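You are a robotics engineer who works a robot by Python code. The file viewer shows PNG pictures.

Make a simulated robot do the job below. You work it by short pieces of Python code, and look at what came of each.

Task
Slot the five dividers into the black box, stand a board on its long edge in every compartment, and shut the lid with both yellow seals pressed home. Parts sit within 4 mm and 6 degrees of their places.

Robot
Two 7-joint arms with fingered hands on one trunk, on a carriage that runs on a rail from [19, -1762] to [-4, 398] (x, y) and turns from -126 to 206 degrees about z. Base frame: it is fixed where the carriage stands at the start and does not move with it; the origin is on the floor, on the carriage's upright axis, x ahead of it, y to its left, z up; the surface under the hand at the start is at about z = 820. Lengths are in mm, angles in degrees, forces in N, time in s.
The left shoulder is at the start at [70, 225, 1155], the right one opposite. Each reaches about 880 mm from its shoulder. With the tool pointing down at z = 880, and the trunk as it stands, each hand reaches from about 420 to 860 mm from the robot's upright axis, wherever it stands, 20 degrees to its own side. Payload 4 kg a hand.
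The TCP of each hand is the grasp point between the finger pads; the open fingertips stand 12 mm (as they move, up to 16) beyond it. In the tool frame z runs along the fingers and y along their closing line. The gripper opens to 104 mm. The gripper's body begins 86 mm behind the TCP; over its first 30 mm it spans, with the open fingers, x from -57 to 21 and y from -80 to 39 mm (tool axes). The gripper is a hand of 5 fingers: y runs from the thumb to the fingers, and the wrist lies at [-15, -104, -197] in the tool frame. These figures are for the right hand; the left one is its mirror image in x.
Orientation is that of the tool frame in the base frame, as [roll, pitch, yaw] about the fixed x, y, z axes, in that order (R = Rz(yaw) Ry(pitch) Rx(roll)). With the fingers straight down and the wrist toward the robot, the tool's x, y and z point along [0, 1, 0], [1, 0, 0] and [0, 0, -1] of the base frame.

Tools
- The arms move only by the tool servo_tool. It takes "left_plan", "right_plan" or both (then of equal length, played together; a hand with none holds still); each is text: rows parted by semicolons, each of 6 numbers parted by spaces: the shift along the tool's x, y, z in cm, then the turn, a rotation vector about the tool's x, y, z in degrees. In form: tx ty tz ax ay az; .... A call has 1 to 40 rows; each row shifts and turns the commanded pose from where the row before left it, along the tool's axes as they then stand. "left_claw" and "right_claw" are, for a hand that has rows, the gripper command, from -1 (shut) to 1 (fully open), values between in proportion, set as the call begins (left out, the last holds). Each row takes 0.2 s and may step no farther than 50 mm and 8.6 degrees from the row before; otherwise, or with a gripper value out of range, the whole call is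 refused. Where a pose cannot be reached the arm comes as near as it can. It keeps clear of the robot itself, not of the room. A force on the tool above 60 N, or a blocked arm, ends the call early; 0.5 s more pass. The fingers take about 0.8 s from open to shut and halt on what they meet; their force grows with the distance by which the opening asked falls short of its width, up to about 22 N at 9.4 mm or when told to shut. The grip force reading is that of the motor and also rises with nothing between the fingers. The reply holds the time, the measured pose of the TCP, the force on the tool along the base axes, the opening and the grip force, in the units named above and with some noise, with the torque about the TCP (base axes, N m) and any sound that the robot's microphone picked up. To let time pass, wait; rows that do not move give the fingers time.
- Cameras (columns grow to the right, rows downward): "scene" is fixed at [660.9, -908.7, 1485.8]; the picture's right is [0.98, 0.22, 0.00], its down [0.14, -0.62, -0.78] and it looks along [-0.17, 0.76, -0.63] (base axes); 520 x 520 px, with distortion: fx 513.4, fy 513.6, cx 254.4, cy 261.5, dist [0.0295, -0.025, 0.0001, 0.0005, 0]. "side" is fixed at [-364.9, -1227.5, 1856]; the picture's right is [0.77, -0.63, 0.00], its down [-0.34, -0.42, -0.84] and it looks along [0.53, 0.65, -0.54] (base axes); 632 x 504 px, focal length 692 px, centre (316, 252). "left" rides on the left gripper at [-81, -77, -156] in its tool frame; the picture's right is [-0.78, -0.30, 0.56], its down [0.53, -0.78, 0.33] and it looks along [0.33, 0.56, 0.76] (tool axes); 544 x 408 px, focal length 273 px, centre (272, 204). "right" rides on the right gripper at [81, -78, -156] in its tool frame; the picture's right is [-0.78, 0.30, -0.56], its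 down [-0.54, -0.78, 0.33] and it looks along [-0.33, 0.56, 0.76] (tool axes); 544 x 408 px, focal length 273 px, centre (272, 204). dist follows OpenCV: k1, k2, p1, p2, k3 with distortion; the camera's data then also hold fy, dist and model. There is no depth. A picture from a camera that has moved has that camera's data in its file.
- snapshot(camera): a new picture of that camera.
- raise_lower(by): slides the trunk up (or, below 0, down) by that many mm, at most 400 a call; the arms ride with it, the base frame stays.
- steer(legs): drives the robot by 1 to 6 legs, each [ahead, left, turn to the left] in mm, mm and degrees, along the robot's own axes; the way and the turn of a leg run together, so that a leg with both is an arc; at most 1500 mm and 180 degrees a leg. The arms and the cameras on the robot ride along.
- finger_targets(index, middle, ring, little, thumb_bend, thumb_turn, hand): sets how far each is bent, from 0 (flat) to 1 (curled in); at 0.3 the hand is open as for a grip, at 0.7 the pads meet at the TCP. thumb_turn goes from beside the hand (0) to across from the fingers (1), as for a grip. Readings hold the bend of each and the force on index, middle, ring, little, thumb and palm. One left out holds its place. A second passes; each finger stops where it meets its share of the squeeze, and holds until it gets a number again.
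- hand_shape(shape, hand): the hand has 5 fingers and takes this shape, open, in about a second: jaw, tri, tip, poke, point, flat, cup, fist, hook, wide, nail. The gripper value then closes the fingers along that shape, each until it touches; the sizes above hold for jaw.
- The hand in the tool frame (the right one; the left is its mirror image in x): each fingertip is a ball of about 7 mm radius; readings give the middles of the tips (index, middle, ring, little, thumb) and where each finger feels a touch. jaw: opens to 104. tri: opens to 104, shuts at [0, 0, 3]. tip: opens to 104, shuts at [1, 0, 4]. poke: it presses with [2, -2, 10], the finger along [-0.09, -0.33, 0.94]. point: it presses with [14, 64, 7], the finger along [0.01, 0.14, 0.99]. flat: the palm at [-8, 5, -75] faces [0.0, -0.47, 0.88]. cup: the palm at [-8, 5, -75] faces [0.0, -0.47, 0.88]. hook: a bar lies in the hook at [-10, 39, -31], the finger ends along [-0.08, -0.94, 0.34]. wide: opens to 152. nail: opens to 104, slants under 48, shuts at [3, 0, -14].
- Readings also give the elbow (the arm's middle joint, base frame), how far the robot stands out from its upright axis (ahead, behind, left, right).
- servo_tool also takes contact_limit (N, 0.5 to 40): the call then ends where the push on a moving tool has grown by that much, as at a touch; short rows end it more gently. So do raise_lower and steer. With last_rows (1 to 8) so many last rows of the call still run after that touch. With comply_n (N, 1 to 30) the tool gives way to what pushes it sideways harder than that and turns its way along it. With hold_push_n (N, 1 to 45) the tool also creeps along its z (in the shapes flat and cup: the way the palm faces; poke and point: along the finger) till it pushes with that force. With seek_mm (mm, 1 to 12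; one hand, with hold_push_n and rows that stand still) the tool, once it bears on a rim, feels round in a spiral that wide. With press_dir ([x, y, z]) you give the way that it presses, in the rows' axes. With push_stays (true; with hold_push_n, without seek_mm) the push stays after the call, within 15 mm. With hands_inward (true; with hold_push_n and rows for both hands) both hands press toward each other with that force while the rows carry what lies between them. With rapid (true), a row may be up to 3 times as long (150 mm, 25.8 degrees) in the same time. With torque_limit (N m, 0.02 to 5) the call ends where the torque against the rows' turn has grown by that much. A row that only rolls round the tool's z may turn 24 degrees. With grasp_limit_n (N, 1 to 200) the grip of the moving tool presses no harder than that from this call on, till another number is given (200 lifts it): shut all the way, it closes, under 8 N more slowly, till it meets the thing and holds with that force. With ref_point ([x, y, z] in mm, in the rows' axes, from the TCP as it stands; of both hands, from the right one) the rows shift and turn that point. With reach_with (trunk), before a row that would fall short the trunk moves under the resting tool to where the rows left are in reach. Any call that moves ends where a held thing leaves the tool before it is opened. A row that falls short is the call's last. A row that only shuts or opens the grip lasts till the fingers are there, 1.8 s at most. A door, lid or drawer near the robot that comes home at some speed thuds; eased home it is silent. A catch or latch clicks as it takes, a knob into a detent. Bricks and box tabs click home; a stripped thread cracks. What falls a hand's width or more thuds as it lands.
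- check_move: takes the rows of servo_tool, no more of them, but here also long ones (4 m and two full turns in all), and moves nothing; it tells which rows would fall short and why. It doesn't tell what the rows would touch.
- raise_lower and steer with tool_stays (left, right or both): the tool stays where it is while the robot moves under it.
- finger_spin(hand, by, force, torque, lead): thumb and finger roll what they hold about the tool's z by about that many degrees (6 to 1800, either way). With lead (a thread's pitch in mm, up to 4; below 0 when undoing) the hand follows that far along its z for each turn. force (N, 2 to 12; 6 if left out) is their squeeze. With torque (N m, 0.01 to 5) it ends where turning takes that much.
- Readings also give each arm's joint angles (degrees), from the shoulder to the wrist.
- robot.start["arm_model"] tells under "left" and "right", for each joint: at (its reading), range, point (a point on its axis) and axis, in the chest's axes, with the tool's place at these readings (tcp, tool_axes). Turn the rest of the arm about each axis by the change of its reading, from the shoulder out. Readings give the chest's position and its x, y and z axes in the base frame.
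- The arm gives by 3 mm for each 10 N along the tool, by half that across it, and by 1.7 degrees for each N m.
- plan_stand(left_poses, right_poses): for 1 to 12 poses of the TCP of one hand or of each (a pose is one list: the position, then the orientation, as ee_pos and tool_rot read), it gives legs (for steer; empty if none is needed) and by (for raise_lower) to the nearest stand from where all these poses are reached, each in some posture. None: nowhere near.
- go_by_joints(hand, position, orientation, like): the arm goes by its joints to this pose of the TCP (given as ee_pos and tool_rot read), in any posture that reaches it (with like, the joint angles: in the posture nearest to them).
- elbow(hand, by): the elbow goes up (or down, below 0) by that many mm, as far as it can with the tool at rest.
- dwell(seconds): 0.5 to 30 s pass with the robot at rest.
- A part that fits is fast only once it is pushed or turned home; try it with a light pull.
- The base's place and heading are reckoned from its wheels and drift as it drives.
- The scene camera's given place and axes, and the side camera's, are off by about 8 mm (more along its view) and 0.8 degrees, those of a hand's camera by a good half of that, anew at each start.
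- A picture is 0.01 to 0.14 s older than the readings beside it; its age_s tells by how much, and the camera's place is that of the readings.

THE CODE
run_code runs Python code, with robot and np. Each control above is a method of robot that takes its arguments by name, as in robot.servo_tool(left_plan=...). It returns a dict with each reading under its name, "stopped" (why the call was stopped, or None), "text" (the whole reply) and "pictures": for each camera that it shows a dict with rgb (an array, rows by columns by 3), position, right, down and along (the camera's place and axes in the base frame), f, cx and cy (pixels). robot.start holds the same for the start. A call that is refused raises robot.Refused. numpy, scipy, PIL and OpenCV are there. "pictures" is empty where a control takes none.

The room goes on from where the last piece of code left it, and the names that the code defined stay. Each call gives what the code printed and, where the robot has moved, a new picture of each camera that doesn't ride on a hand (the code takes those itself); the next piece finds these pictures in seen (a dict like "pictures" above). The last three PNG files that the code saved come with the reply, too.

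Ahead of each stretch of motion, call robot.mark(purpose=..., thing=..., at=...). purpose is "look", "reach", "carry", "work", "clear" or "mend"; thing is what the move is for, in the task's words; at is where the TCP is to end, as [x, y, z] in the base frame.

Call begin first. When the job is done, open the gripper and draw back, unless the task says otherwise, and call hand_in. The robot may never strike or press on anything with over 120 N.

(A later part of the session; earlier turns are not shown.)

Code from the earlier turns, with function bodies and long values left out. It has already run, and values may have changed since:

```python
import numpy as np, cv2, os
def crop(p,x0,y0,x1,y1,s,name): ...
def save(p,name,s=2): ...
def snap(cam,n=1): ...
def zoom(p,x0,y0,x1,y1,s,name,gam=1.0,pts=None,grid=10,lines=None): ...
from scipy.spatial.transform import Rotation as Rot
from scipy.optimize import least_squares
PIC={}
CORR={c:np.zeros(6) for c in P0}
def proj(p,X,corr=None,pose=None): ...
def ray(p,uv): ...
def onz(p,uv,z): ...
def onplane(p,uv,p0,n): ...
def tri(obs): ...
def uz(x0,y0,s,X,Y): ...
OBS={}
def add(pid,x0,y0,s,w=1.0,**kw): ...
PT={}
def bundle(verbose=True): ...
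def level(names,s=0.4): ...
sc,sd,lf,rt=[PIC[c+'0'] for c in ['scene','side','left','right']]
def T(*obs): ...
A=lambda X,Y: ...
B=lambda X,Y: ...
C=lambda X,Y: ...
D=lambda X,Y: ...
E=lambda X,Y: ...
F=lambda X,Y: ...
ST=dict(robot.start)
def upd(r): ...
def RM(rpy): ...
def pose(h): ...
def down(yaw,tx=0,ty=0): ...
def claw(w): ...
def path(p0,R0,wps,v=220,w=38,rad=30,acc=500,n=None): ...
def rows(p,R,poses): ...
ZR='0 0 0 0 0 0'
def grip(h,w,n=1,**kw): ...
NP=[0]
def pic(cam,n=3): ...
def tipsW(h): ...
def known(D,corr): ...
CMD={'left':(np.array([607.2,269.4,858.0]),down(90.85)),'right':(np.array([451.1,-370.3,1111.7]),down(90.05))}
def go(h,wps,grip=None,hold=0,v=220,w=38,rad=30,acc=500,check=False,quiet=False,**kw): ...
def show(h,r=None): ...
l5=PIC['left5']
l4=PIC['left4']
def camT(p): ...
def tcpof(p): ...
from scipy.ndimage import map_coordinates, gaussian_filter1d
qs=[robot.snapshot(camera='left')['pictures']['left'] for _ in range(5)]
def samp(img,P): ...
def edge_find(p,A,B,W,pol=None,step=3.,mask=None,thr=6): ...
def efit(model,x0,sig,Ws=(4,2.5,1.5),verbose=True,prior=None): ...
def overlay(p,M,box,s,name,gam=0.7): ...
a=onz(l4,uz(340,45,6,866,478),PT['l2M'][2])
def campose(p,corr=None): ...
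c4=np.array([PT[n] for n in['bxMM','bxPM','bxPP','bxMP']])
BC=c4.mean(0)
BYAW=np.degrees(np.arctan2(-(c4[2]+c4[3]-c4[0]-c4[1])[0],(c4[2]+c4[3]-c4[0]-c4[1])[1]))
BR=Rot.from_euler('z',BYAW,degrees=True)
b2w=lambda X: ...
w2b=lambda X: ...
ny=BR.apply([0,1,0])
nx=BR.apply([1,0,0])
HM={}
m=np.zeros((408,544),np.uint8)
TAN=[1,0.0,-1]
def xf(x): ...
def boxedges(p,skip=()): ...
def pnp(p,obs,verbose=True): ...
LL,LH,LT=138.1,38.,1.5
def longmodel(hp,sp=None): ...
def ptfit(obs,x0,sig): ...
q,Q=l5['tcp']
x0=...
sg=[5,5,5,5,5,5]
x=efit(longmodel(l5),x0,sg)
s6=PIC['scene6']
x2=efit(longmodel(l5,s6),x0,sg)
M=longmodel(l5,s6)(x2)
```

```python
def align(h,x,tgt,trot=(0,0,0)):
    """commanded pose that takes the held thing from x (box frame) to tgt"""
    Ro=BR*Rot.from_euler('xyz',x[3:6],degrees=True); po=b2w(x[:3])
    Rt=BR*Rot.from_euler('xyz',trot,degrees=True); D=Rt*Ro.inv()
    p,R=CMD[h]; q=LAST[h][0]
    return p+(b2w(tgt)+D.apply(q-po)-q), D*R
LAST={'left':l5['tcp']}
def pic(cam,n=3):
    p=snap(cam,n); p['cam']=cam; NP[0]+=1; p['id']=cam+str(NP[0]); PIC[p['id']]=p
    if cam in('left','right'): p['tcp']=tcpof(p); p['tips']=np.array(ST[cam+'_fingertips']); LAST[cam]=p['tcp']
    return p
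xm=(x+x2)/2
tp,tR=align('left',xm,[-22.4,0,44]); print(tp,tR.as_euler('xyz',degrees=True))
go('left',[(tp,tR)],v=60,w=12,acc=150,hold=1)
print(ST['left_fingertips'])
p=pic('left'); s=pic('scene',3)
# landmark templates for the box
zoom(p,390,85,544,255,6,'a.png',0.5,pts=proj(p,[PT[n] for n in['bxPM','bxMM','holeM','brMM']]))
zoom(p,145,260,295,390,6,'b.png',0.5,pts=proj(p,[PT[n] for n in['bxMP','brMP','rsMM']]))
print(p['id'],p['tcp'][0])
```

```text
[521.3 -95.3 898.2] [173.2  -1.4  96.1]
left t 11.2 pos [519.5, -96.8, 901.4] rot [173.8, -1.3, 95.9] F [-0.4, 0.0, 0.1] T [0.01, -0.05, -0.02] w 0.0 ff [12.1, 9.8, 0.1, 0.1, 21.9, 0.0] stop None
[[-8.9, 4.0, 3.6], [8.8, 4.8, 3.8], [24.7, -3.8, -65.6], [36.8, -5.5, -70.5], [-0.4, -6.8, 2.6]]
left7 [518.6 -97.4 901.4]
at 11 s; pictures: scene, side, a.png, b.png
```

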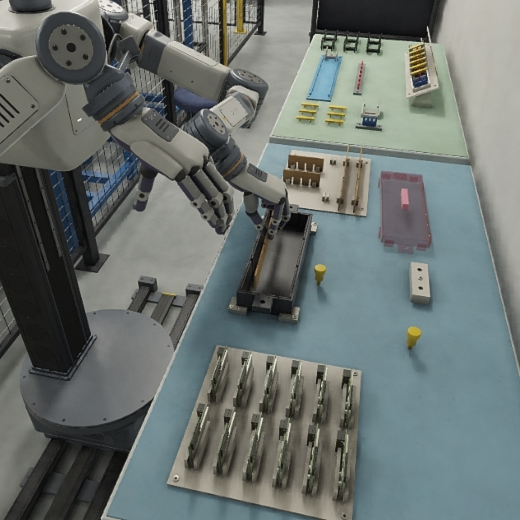

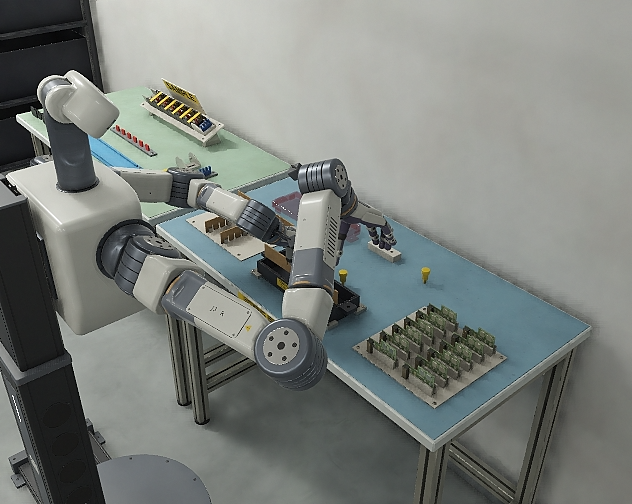

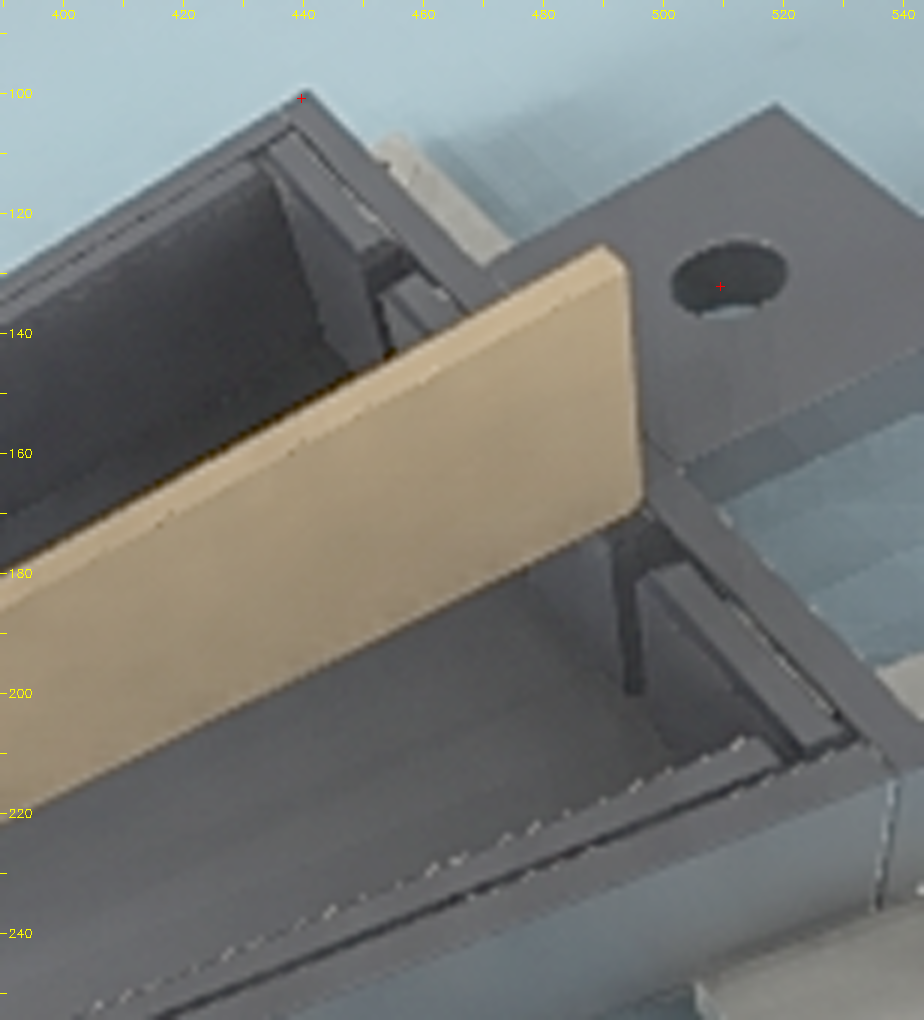

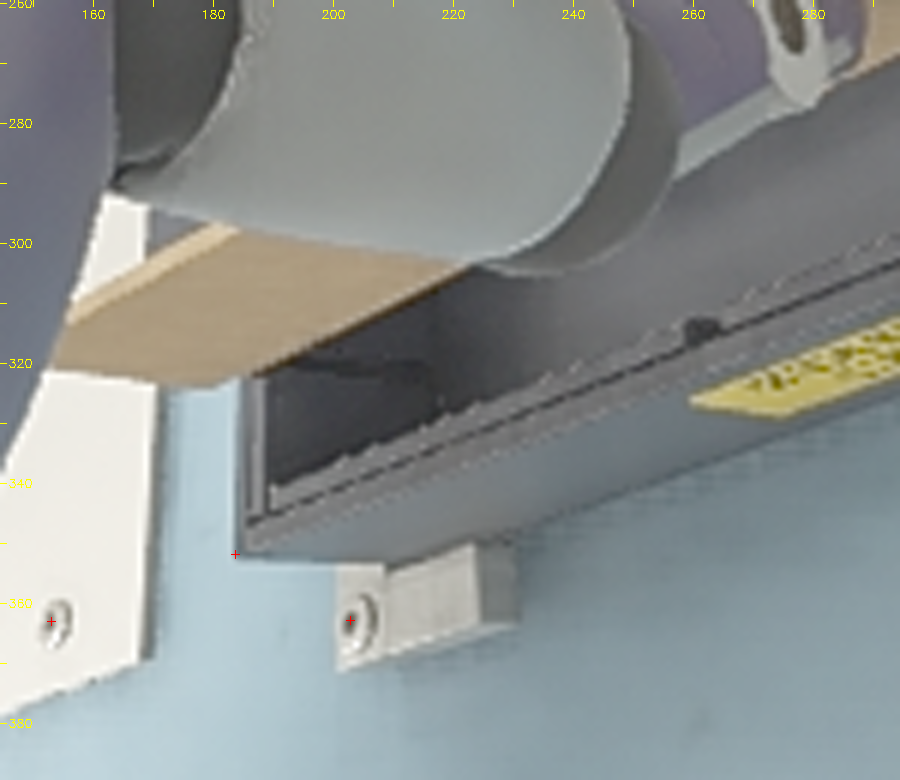

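```python
print([w2b(onz(l5,uz(390,85,7,*q),BC[2]+.5)) for q in[(671,103),(932,302)]])
print('bottom edge',[w2b(onplane(l5,uz(*q),b2w([-50.7,0,0]),nx)) for q in[(390,85,7,600,1037),(390,85,7,300,1180),(145,280,7,700,470),(145,280,7,1000,322)]])
BLUE=[-1/3.,-1/3.,-1/3.]
def tanmask(p):
    im=p['rgb'].astype(int); m=((im[...,0]-im[...,2])>22)|((im[...,1]-im[...,2])>14)
    return cv2.dilate(m.astype(np.uint8),np.ones((7,7),np.uint8)).astype(bool)
def boxadj(p,pts=(),verbose=True):
    a,b=50.7,142.7; k=tanmask(p)|HM[p['cam']]; sgn=1
    E=[((a,b-3,0),(a,-b+2,0)),((a-2,-b,0),(18,-b,0)),((-25,-b,0),(-a+2,-b,0)),((-a+2,b,0),(-18,b,0)),((18,b,0),(a-2,b,0)),((-a,b,-25),(-a,b,-2)),
       ((15.2,-b-3,.5),(15.2,-171,.5)),((13,-172.7,.5),(-13,-172.7,.5)),((-15.2,b+3,.5),(-15.2,171,.5)),((-13,172.7,.5),(13,172.7,.5)),((15.2,171,.5),(15.2,b+3,.5))]
    p['adj']=np.zeros(6)
    for W in(4,2,1.5):
        F=[edge_find(p,b2w(A),b2w(B),W,BLUE,mask=k,thr=10) for A,B in E]
        def res(d,each=False):
            p['adj']=d; ps=campose(p); r=[]
            for (A,B),f in zip(E,F):
                if not f: r.append(np.zeros(0)); continue
                t=np.array([q[0] for q in f]); U=proj(p,b2w(np.array(A)+t[:,None]*(np.array(B)-np.array(A))),pose=ps)
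                r.append(((U-np.array([q[1] for q in f]))@f[0][2])*(1 if each else min(1,np.sqrt(6/len(f)))/.35))
            if each: return r
            return np.concatenate(r+[(proj(p,X,pose=ps)[0]-uv)/.4 for X,uv in pts]+[d/np.array([.8,.8,.8,.15,.15,.15])])
        d=least_squares(res,p['adj'],loss='cauchy',f_scale=1.5).x; p['adj']=d
    if verbose: print('adj',np.round(d,2).tolist(),[(len(r),round(float(np.median(r)),2)) if len(r) else 0 for r in res(d,True)])
old=l5['adj'].copy(); boxadj(l5); l5['adj']=old
boxadj(p)
def predict(x,pa,pb):
    (qa,Qa),(qb,Qb)=pa['tcp'],pb['tcp']; D=Qb*Qa.inv()
    R=BR.inv()*D*BR*Rot.from_euler('xyz',x[3:6],degrees=True)
    return np.r_[w2b(qb+D.apply(b2w(x[:3])-qa)),R.as_euler('xyz',degrees=True)]
xp=predict(xm,l5,p); print('pred',np.round(xp,2).tolist())
x=efit(longmodel(p),xp,sg,Ws=(7,4,2,1.5)); print(np.round(x,2).tolist())
x2=efit(longmodel(p,s),x,sg); print(np.round(x2,2).tolist(), 'tcp in box',w2b(p['tcp'][0]))
M=longmodel(p,s)(x2)
overlay(p,M,(140,110,520,340),3,'a.png'); overlay(s,M,(225,200,305,300),9,'b.png')
for e in[(0,-LL,-LH),(0,LL,-LH)]: print(w2b(xf(x)(e)),w2b(xf(x2)(e)))
for q in[(612,590),(638,590),(622,692),(644,692)]: print('near groove',w2b(onplane(p,uz(390,85,6,*q),b2w([0,-134.,0]),ny)))
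```

```text
[array([  15.5, -170.7,    0.5]), array([ -16.2, -170.8,    0.5])]
bottom edge [array([ -50.7, -118.2,  -41.7]), array([-50.7, -85.8, -39.9]), array([-50.7, 114.5, -45.3]), array([-50.7,  58.3, -44.6])]
adj [0.72, 0.28, 0.66, 0.16, -0.0, 0.1] [(48, 0.23), (11, -0.08), (6, 0.05), (10, -0.11), 0, (5, -0.02), (14, -0.18), 0, (1, 0.24), (1, 1.26), 0]
adj [-9.25, 4.39, -0.1, 0.72, 1.84, 0.02] [(49, 0.01), (2, -1.71), (8, -0.04), (8, -0.09), 0, (6, 0.01), (16, 0.01), (9, 0.12), 0, 0, 0]
pred [-22.52, -1.11, 44.85, -0.04, 0.45, -0.24]
edges [(5, -0.03, 0.15), (7, 0.04, 0.04), (57, -0.02, 0.05), 0, (68, 0.05, 0.08), (13, -0.08, 0.1), (6, 0.01, 0.07)]
sd [1.56, 3.94, 2.55, 0.32, 0.62, 0.18]
[-22.22, 4.54, 43.98, -0.64, 1.66, 0.62]
edges [(5, 0.18, 0.18), (6, 0.02, 0.03), (55, -0.03, 0.06), 0, (67, 0.02, 0.09), (13, -0.07, 0.09), (6, -0.02, 0.04), (9, -0.37, 0.37), (10, -0.34, 0.34)]
sd [0.35, 1.83, 0.64, 0.3, 0.13, 0.17]
[-21.1, 7.02, 42.15, -0.64, 2.08, 0.62] tcp in box [-21.7   0.   38.9]
[ -21.8 -134.     7.5] [ -20.9 -131.5    5.7]
[-24.8 142.2   4.5] [-24.  144.7   2.6]
near groove [ -22.6 -134.    -8.1]
near groove [ -26.6 -134.    -1.7]
near groove [ -23.6 -134.   -31.6]
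near groove [ -27.3 -134.   -24.7]
at 11 s; pictures: a.png, b.png
```

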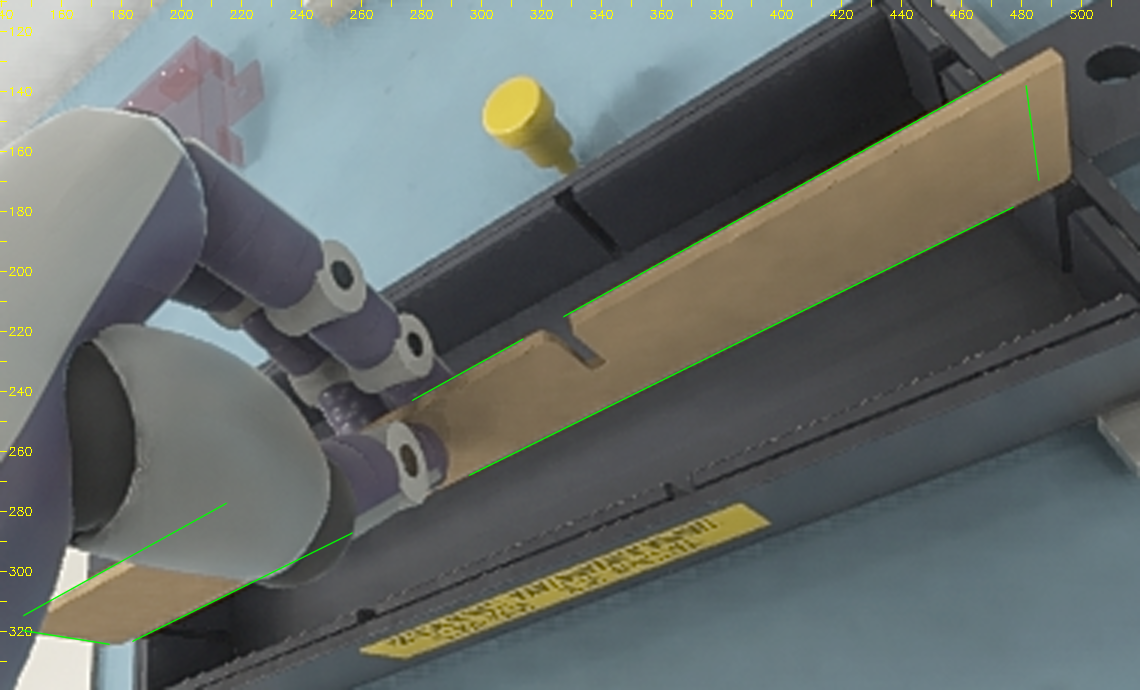

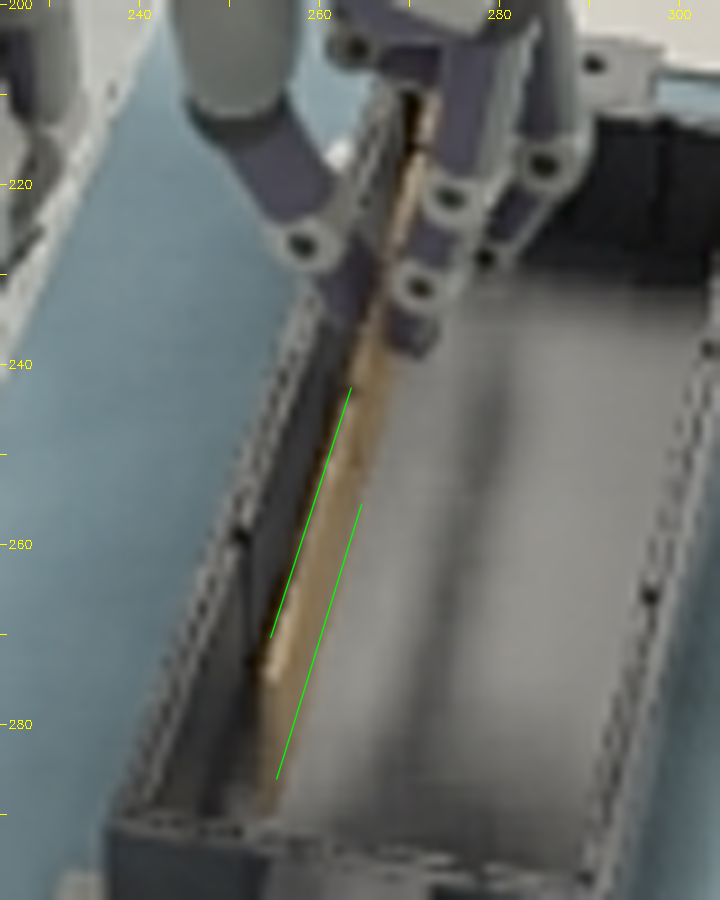

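```python
def rob(r,c=1.5): return np.sign(r)*c*np.sqrt(np.log1p((r/c)**2))
def boxadj(p,pts=(),verbose=True):
    a,b=50.7,142.7; k=tanmask(p)|HM[p['cam']]; tw,tl=15.9,170.8
    E=[((a,b-3,0),(a,-b+2,0)),((a-2,-b,0),(18,-b,0)),((-25,-b,0),(-a+2,-b,0)),((-a+2,b,0),(-18,b,0)),((18,b,0),(a-2,b,0)),((-a,b,-25),(-a,b,-2)),
       ((tw,-b-3,.5),(tw,-tl+2,.5)),((13,-tl,.5),(-13,-tl,.5)),((-tw,b+3,.5),(-tw,tl-2,.5)),((-13,tl,.5),(13,tl,.5)),((tw,tl-2,.5),(tw,b+3,.5))]
    p['adj']=np.zeros(6)
    for W in(3.5,2,1.5):
        F=[edge_find(p,b2w(A),b2w(B),W,BLUE,mask=k,thr=12) for A,B in E]
        def res(d,each=False):
            p['adj']=d; ps=campose(p); r=[]
            for (A,B),f in zip(E,F):
                if not f: r.append(np.zeros(0)); continue
                t=np.array([q[0] for q in f]); U=proj(p,b2w(np.array(A)+t[:,None]*(np.array(B)-np.array(A))),pose=ps)
                e=(U-np.array([q[1] for q in f]))@f[0][2]
                r.append(e if each else rob(e/.35)*min(1,np.sqrt(6/len(f))))
            if each: return r
            return np.concatenate(r+[(proj(p,X,pose=ps)[0]-uv)/.3 for X,uv in pts]+[d/np.array([.8,.8,.8,.15,.15,.15])])
        d=least_squares(res,p['adj']).x; p['adj']=d
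    if verbose: print('adj',np.round(d,2).tolist(),[(len(r),round(float(np.median(r)),2)) if len(r) else 0 for r in res(d,True)])
def efit(model,x0,sig,Ws=(4,2.5,1.2),verbose=True,prior=None):
    x=np.array(x0,float); pr=np.array(x0 if prior is None else prior,float); sig=np.array(sig,float)
    for it,W in enumerate(Ws):
        M=model(x); F=[edge_find(m[0],m[1],m[2],W,m[3] if it<len(Ws)-1 else None,mask=m[4]) for m in M]
        poses={id(m[0]):campose(m[0]) for m in M}
        def res(x,each=False):
            r=[]
            for m,f in zip(model(x),F):
                if not f: r.append(np.zeros(0)); continue
                t=np.array([q[0] for q in f]); U=proj(m[0],np.array(m[1])+t[:,None]*(np.array(m[2])-np.array(m[1])),pose=poses[id(m[0])])
                e=(U-np.array([q[1] for q in f]))@f[0][2]
                r.append(e if each else rob(e/.4,max(1.5,W))*m[5]*min(1,np.sqrt(10/len(f))))
            return r if each else np.r_[np.concatenate(r),(x-pr)/sig]
        s=least_squares(res,x); x=s.x
    if verbose:
        print('edges',[(len(r),round(float(np.median(r)),2),round(float(np.median(np.abs(r))),2)) if len(r) else 0 for r in res(x,True)])
        print('sd',np.round(np.sqrt(np.diag(np.linalg.pinv(s.jac.T@s.jac))),2).tolist())
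    return x
boxadj(p,[(PT['bxPM'],uz(390,85,6,307,89)),(PT['holeM'],uz(390,85,6,730,277)),(PT['bxMP'],uz(145,260,6,236,558)),(PT['brMP'],uz(145,260,6,351,623))])
x=efit(longmodel(p),xp,sg,Ws=(7,4,2,1.2)); print(np.round(x,2).tolist())
x2=efit(longmodel(p,s),x,sg); print(np.round(x2,2).tolist(), 'tcp in box',w2b(p['tcp'][0]))
M=longmodel(p,s)(x2)
overlay(p,M,(140,110,520,340),3,'a.png'); overlay(s,M,(225,200,305,300),9,'b.png')
for e in[(0,-LL,-LH),(0,LL,-LH)]: print(w2b(xf(x)(e)),w2b(xf(x2)(e)))
for q in[(614,590),(636,590),(624,692),(644,692)]: print('near groove',w2b(onplane(p,uz(390,85,6,*q),b2w([0,-134.,0]),ny)))
for q in[(320,355),(320,371),(420,364),(420,381)]: print('far groove',w2b(onplane(p,uz(145,260,6,*q),b2w([0,134.,0]),ny)))
```

```text
adj [-0.52, 0.65, 1.42, 0.09, 0.09, 0.1] [(48, -0.05), (12, -0.11), (9, -0.21), (7, -0.34), 0, (6, -0.26), (15, 0.12), (8, 0.11), 0, (1, 0.33), 0]
edges [(5, 0.08, 0.08), (7, 0.03, 0.03), (57, -0.02, 0.04), 0, (68, 0.01, 0.05), (13, 0.03, 0.04), (6, 0.0, 0.09)]
sd [1.23, 3.28, 1.98, 0.39, 0.51, 0.22]
[-20.65, 2.19, 41.91, 1.0, 1.12, 1.75]
edges [(5, 0.03, 0.1), (8, 0.02, 0.05), (59, 0.02, 0.04), 0, (71, 0.06, 0.07), (13, -0.01, 0.05), (6, 0.0, 0.16), (10, -0.05, 0.06), (11, 0.05, 0.09)]
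sd [0.31, 1.99, 0.57, 0.32, 0.19, 0.18]
[-22.29, -0.17, 44.44, 0.67, 0.45, 1.55] tcp in box [-21.7   0.   38.9]
[ -17.2 -135.2    1.5] [ -18.9 -137.8    4.8]
[-25.6 140.8   6.3] [-26.3 138.3   8.1]
near groove [ -21.  -134.    -7.8]
near groove [ -24.8 -134.    -1.6]
near groove [ -20.8 -134.   -33.4]
near groove [ -24.6 -134.   -26.2]
far groove [-21.6 134.   -9.7]
far groove [-24.2 134.   -9.7]
far groove [-20.7 134.  -32.2]
far groove [-23.6 134.  -32. ]
at 11 s; pictures: a.png, b.png
```

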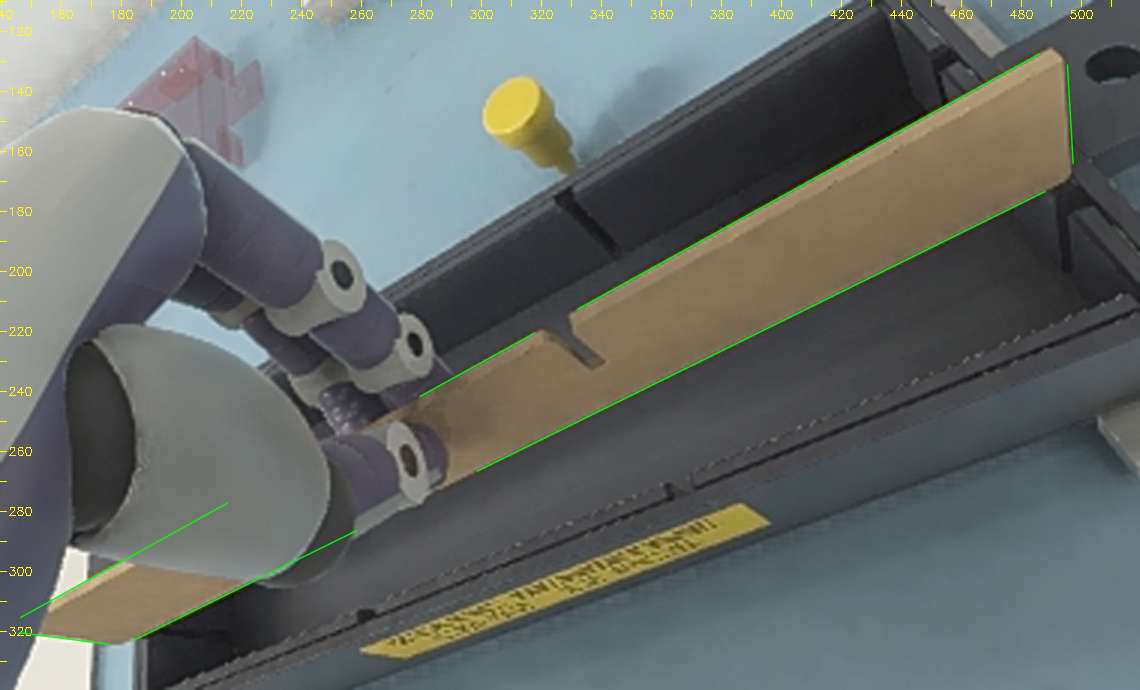

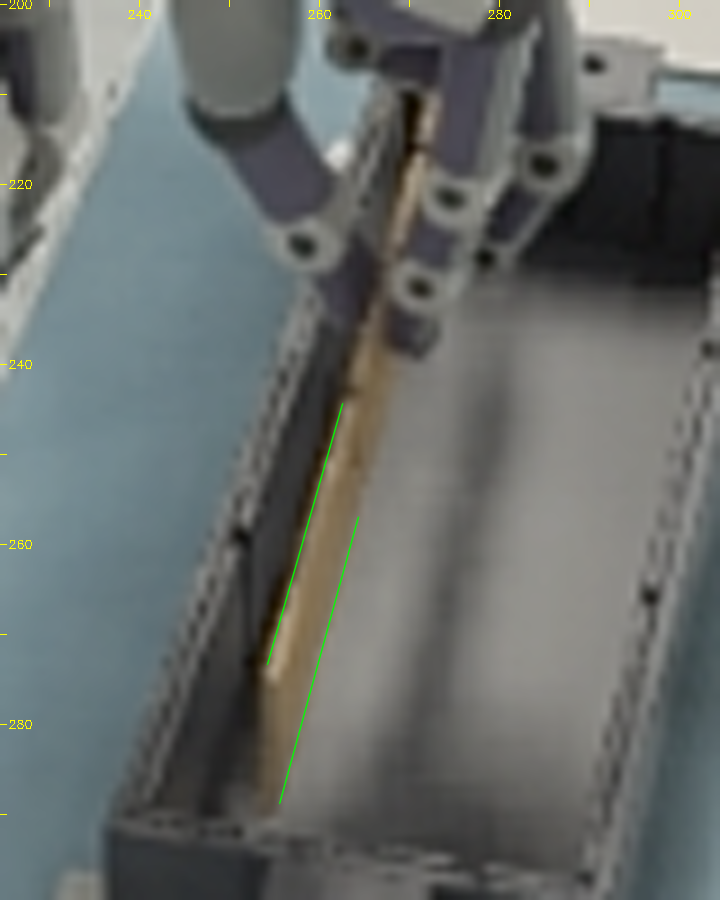

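```python
x3=efit(longmodel(p,s),x2,sg); print(np.round(x3,2).tolist())
for e in[(0,-LL,-LH),(0,LL,-LH)]: print(w2b(xf(x3)(e)))
GX=22.6
tp,tR=align('left',x3,[-GX,0,41.5]); print(tp,tR.as_euler('xyz',degrees=True))
pa=p
go('left',[(tp,tR)],v=30,w=4,acc=100,hold=2)
print(ST['left_fingertips'])
def measure_long(xprev,pprev,box=(140,110,520,340)):
    p=pic('left'); s=pic('scene',3); boxadj(p)
    xp=predict(xprev,pprev,p); print('pred',np.round(xp,2).tolist())
    x=efit(longmodel(p),xp,[2,1.5,1.5,3,5,5],Ws=(12,7,4,2),verbose=False)
    x=efit(longmodel(p,s),x,sg); print('fit',np.round(x,2).tolist(),'tcp in box',w2b(p['tcp'][0]))
    for e in[(0,-LL,-LH),(0,LL,-LH)]: print(w2b(xf(x)(e)))
    M=longmodel(p,s)(x); overlay(p,M,box,3,'a.png'); overlay(s,M,(225,200,315,300),7,'b.png')
    return x,p
x4,p=measure_long(x3,pa)
```

```text
edges [(5, -0.0, 0.1), (7, -0.01, 0.04), (58, 0.02, 0.05), (11, -0.03, 0.12), (70, 0.07, 0.07), (13, -0.01, 0.05), (6, 0.0, 0.14), (10, -0.04, 0.06), (10, 0.01, 0.09)]
sd [0.12, 0.14, 0.17, 0.1, 0.15, 0.05]
[-22.22, 0.38, 44.3, 0.57, 0.48, 1.5]
[ -18.9 -137.3    4.9]
[-26.1 138.8   7.7]
[521.  -95.8 895.4] [172.8  -0.8  94.7]
left t 12.5 pos [519.5, -95.3, 897.8] rot [173.2, -0.8, 94.8] F [-0.3, 0.1, -0.2] T [-0.01, -0.04, -0.01] w 0.0 ff [12.0, 9.8, 0.1, 0.0, 21.8, 0.0] stop None
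[[-8.9, 4.0, 3.6], [8.8, 4.8, 3.8], [24.7, -3.8, -65.6], [36.8, -5.5, -70.5], [-0.4, -6.8, 2.6]]
adj [-0.54, 0.64, 1.54, 0.06, 0.08, -0.09] [(49, -0.09), (11, -0.1), (9, -0.15), (8, -0.15), 0, (6, -0.03), (15, 0.05), (9, 0.16), 0, (1, 0.5), 0]
pred [-22.29, 1.54, 41.05, 0.26, -0.15, 0.32]
edges [(5, -0.04, 0.07), (7, -0.02, 0.02), (58, 0.02, 0.04), (11, 0.0, 0.1), (70, 0.08, 0.08), (13, -0.04, 0.06), (6, 0.01, 0.1), (9, -0.04, 0.07), (10, 0.12, 0.14)]
sd [0.12, 0.15, 0.17, 0.1, 0.15, 0.05]
fit [-22.35, 1.65, 40.97, 0.12, -0.24, 0.44] tcp in box [-21.7   1.2  35.7]
[ -21.1 -136.4    2.7]
[-23.3 139.8   3.3]
at 13 s; pictures: scene, side, a.png, b.png
```

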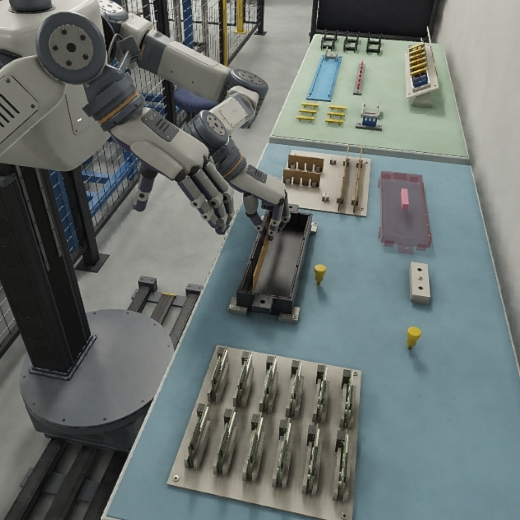

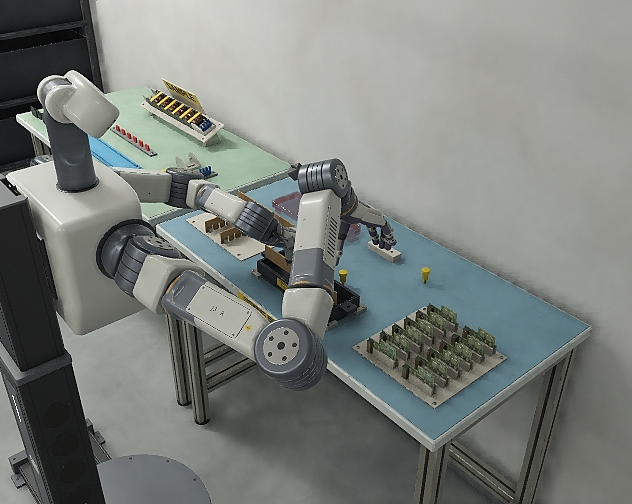

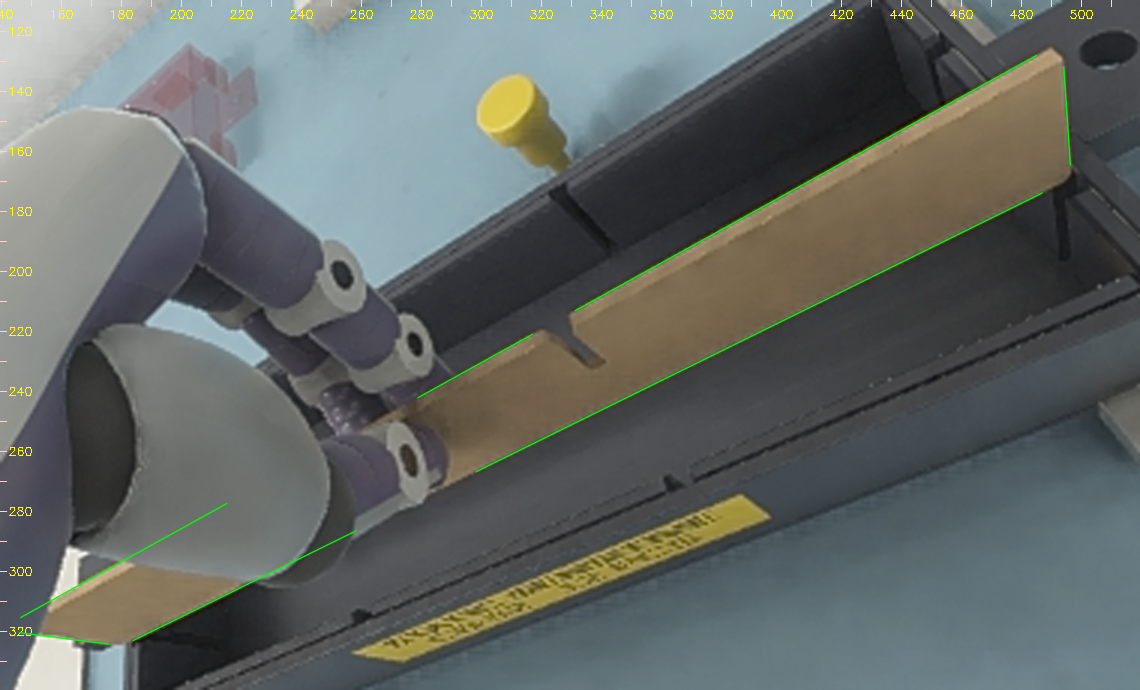

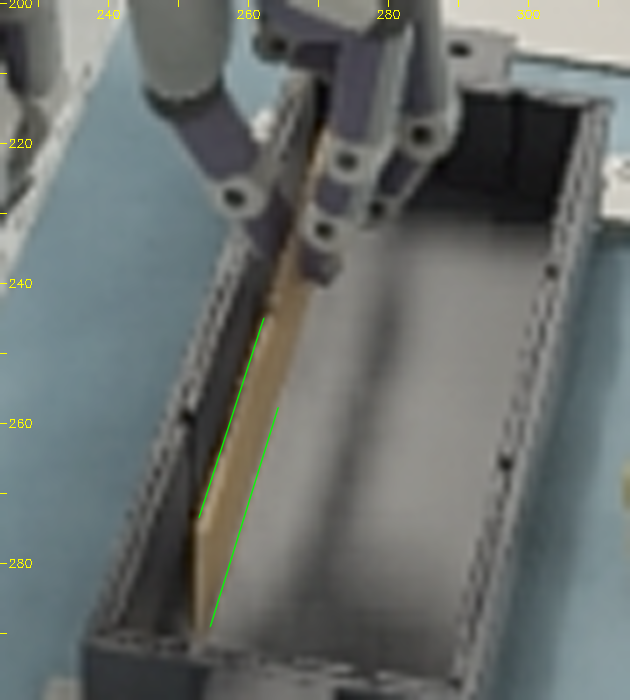

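```python
def lower(h,p1,R1,dz_slow,dz_total,slow=2.,fast=4.5,limit=5,hold=0,**kw):
    """first take out the remaining offset, then go down; slow through the mouth"""
    p,R=CMD[h]; ps=[(np.array(p1,float),R1)]; d=0
    while d<dz_total-1e-6:
        d=min(dz_total,d+(slow if d<dz_slow else fast)); ps.append((p1+np.array([0,0,-d]),R1))
    r=upd(robot.servo_tool(**{h+'_plan':'; '.join(rows(p,R,ps)+[ZR]*hold)},contact_limit=limit,**kw))
    if r['stopped'] is None: CMD[h]=ps[-1]
    else: CMD[h]=pose(h)
    show(h,r); return r
tp,tR=align('left',x4,[-GX,0.5,40.5],(0,0,0.1))
r=lower('left',tp,tR,8,36)
print(ST['left_fingertips'])
pa=p; p=pic('left'); s=pic('scene',3)
zoom(p,140,90,544,360,3,'a.png',.6); zoom(s,225,195,315,310,7,'b.png',.6)
```

```text
left t 15.2 pos [520.0, -99.1, 860.6] rot [173.2, -0.8, 94.4] F [-0.6, 0.3, -0.5] T [0.02, 0.02, 0.07] w 0.0 ff [13.7, 9.3, 0.1, 0.0, 23.6, 0.1] stop None
[[-9.9, 3.2, 3.9], [8.8, 4.8, 3.8], [24.7, -3.8, -65.6], [36.8, -5.5, -70.5], [0.1, -8.2, 3.0]]
at 15 s; pictures: scene, side, a.png, b.png
```

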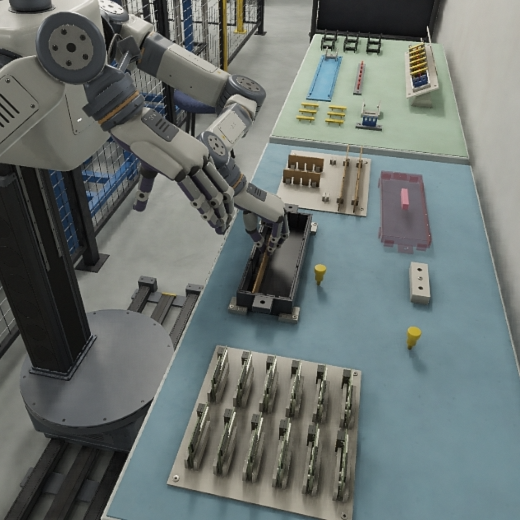

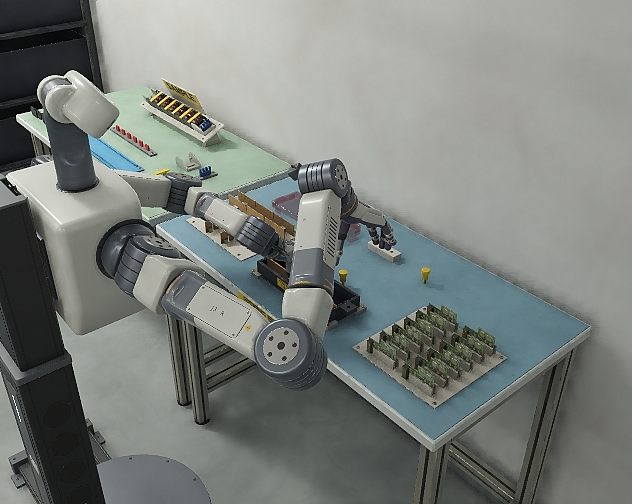

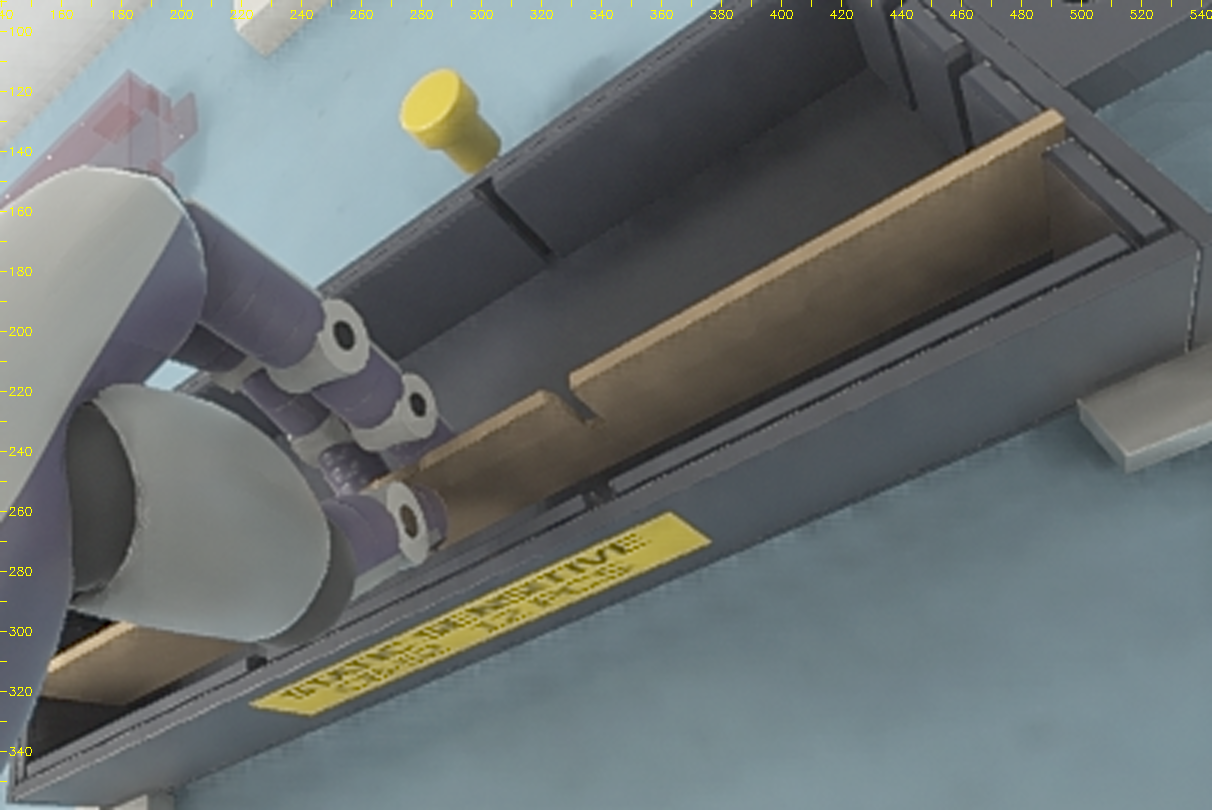

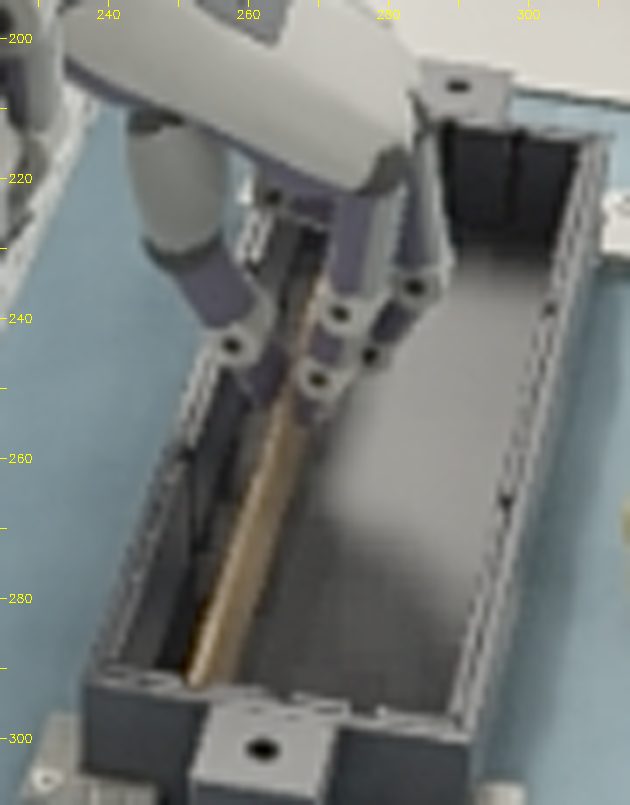

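```python
c,R=CMD['left']
go('left',[(c+[0,0.7,-2.5],None)],v=15,contact_limit=4)
robot.mark(purpose='clear',thing='first long divider',at=[520,-98,905])
grip('left',8,n=1); print(ST['left_fingertips'])
robot.mark(purpose='reach',thing='second long divider',at=[642,268,859])
c,R=CMD['left']; RL=RM([173.2,0,95.0])
go('left',[(c+[0,0,55],None),([642,267.7,915],RL),([642,267.7,882],None)],rad=35,v=220,acc=400,grip=8)
p=pic('left'); s=pic('scene',3); print(p['id'],p['tcp'][0])
zoom(p,140,40,544,360,3,'a.png',.8,pts=proj(p,[PT[n] for n in['l2M','l3M','l2P','s1P']])); zoom(s,225,195,315,310,7,'b.png',.6)
```

```text
left t 16.0 pos [520.9, -97.5, 858.2] rot [173.2, -0.7, 94.5] F [-1.2, -1.5, 0.4] T [0.01, 0.01, 0.0] w 0.0 ff [12.7, 9.7, 0.1, 0.0, 23.3, 0.0] stop None
left t 17.4 pos [521.2, -96.6, 858.0] rot [173.3, -0.8, 94.4] F [2.3, 0.8, 0.9] T [-0.01, 0.08, 0.0] w 9.8 ff [0.0, 0.0, 0.1, 0.0, 5.9, 0.0] stop None
[[-10.3, 7.5, 4.5], [9.2, 9.8, 3.1], [24.7, -3.8, -65.6], [36.8, -5.5, -70.5], [0.4, -11.6, 2.5]]
left t 20.7 pos [643.2, 267.6, 883.3] rot [173.7, -0.2, 94.8] F [0.3, 0.3, 0.1] T [-0.04, 0.0, 0.03] w 9.1 ff [0.0, 0.0, 0.0, 0.0, 0.1, 0.0] stop None
left13 [642.8 267.5 884.4]
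at 21 s; pictures: scene, side, a.png, b.png
```

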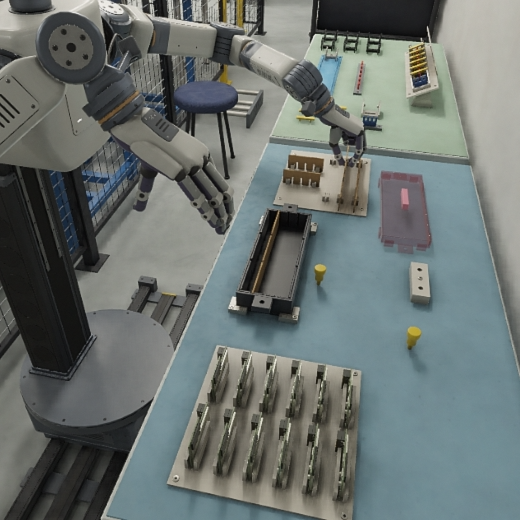

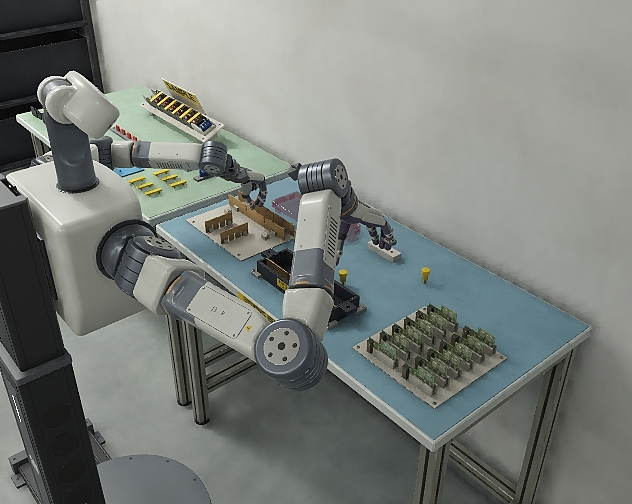

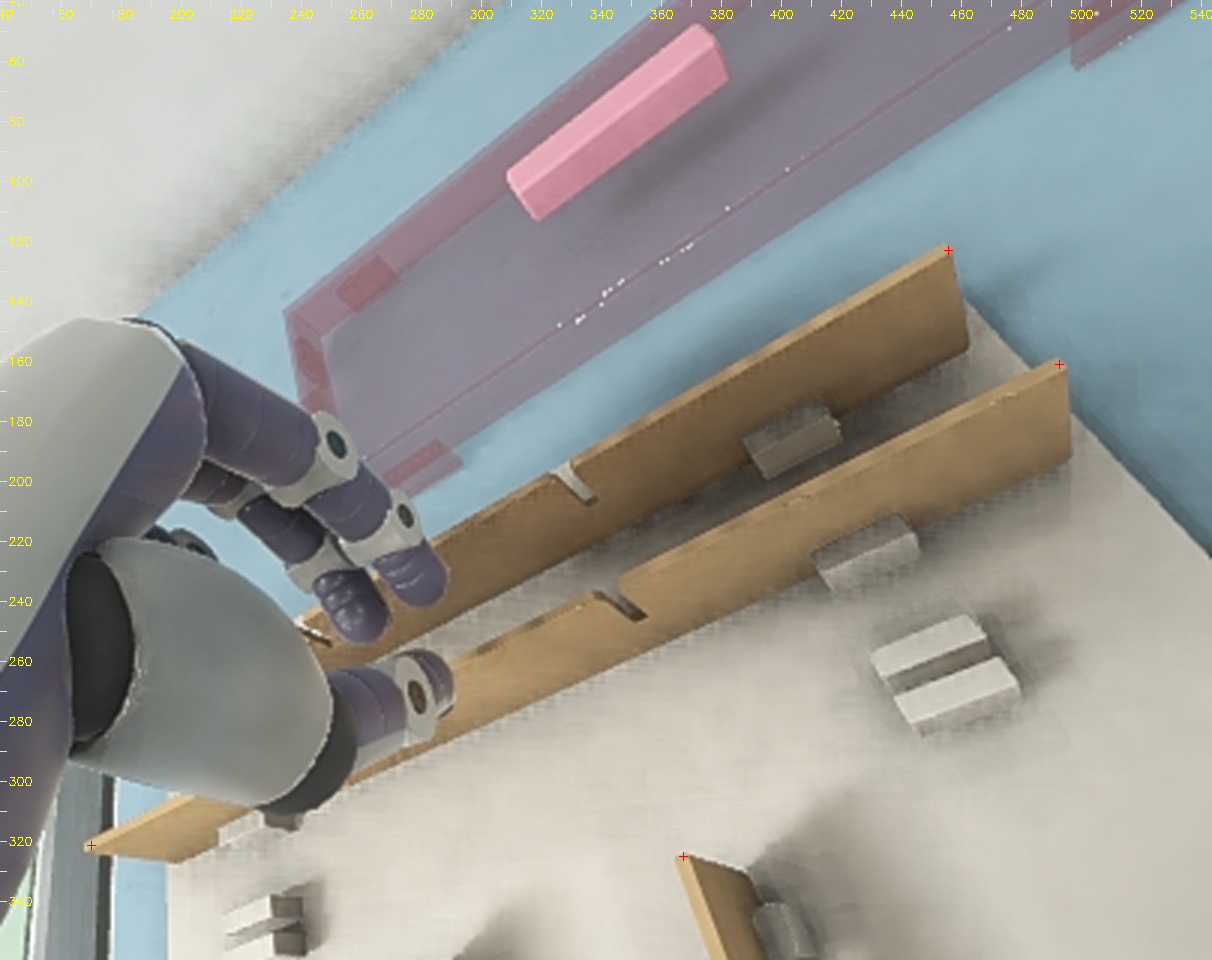

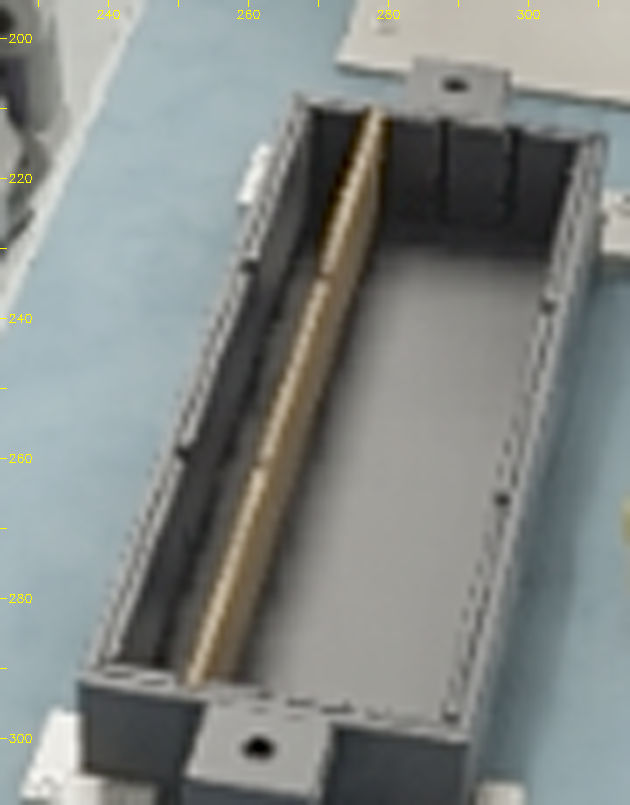

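```python
go('left',[([641.6,267.7,857.5],RL)],v=70,acc=250,grip=12)
grip('left',0,n=1); print(ST['left_fingertips'])
robot.mark(purpose='carry',thing='second long divider',at=[541,-97,861])
RB=RM([173.2,0,94.6])
go('left',[([641.6,267.7,925],None),([543,-96.5,925],RB),([543,-96.5,903],None)],rad=28,v=200,acc=350,hold=1)
print(ST['left_fingertips'])
x5,p=measure_long(x4,pa)
```

```text
left t 21.8 pos [641.7, 267.3, 857.8] rot [173.7, -0.2, 94.8] F [-0.4, 0.8, 0.0] T [0.02, -0.02, -0.02] w 12.7 ff [0.0, 0.0, 0.0, 0.1, 0.1, 0.1] stop None
left t 23.4 pos [641.8, 266.9, 858.3] rot [173.7, -0.2, 94.8] F [-1.0, -0.2, -0.3] T [-0.04, 0.03, -0.02] w 0.2 ff [9.8, 9.2, 0.0, 0.1, 19.3, 0.0] stop None
[[-8.6, 5.2, 5.1], [9.5, 7.4, 2.8], [24.8, -7.6, -61.6], [35.4, -7.9, -67.2], [-0.5, -5.8, 2.3]]
left t 27.1 pos [541.0, -96.7, 905.7] rot [173.4, -0.1, 94.4] F [-0.5, -0.3, 0.2] T [-0.03, 0.02, 0.02] w 0.2 ff [10.0, 9.1, 0.0, 0.0, 19.1, 0.0] stop None
[[-9.6, 5.4, 3.8], [9.5, 7.4, 2.8], [24.1, -5.3, -65.1], [36.5, -5.9, -71.1], [-0.5, -5.8, 2.3]]
adj [-0.15, -0.32, 1.69, 0.12, -0.15, 0.18] [(50, -0.16), (4, -0.02), 0, (9, -0.09), 0, (6, -0.06), (16, 0.07), 0, 0, (6, 0.27), 0]
pred [-0.46, 1.17, 47.22, -0.73, -0.09, 0.17]
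edges [(3, -0.11, 0.11), (5, -0.07, 0.07), (57, 0.02, 0.06), (11, 0.01, 0.13), (67, 0.08, 0.08), (14, -0.11, 0.13), (5, 0.01, 0.12), (9, 0.0, 0.11), (10, 0.23, 0.23)]
sd [0.14, 0.15, 0.18, 0.11, 0.17, 0.06]
fit [2.0, 4.62, 48.37, 0.01, 0.83, 0.02] tcp in box [ 0.1  0.6 42. ]
[   1.5 -133.5   10.4]
[  1.4 142.7  10.4]
at 27 s; pictures: scene, side, a.png, b.png
```

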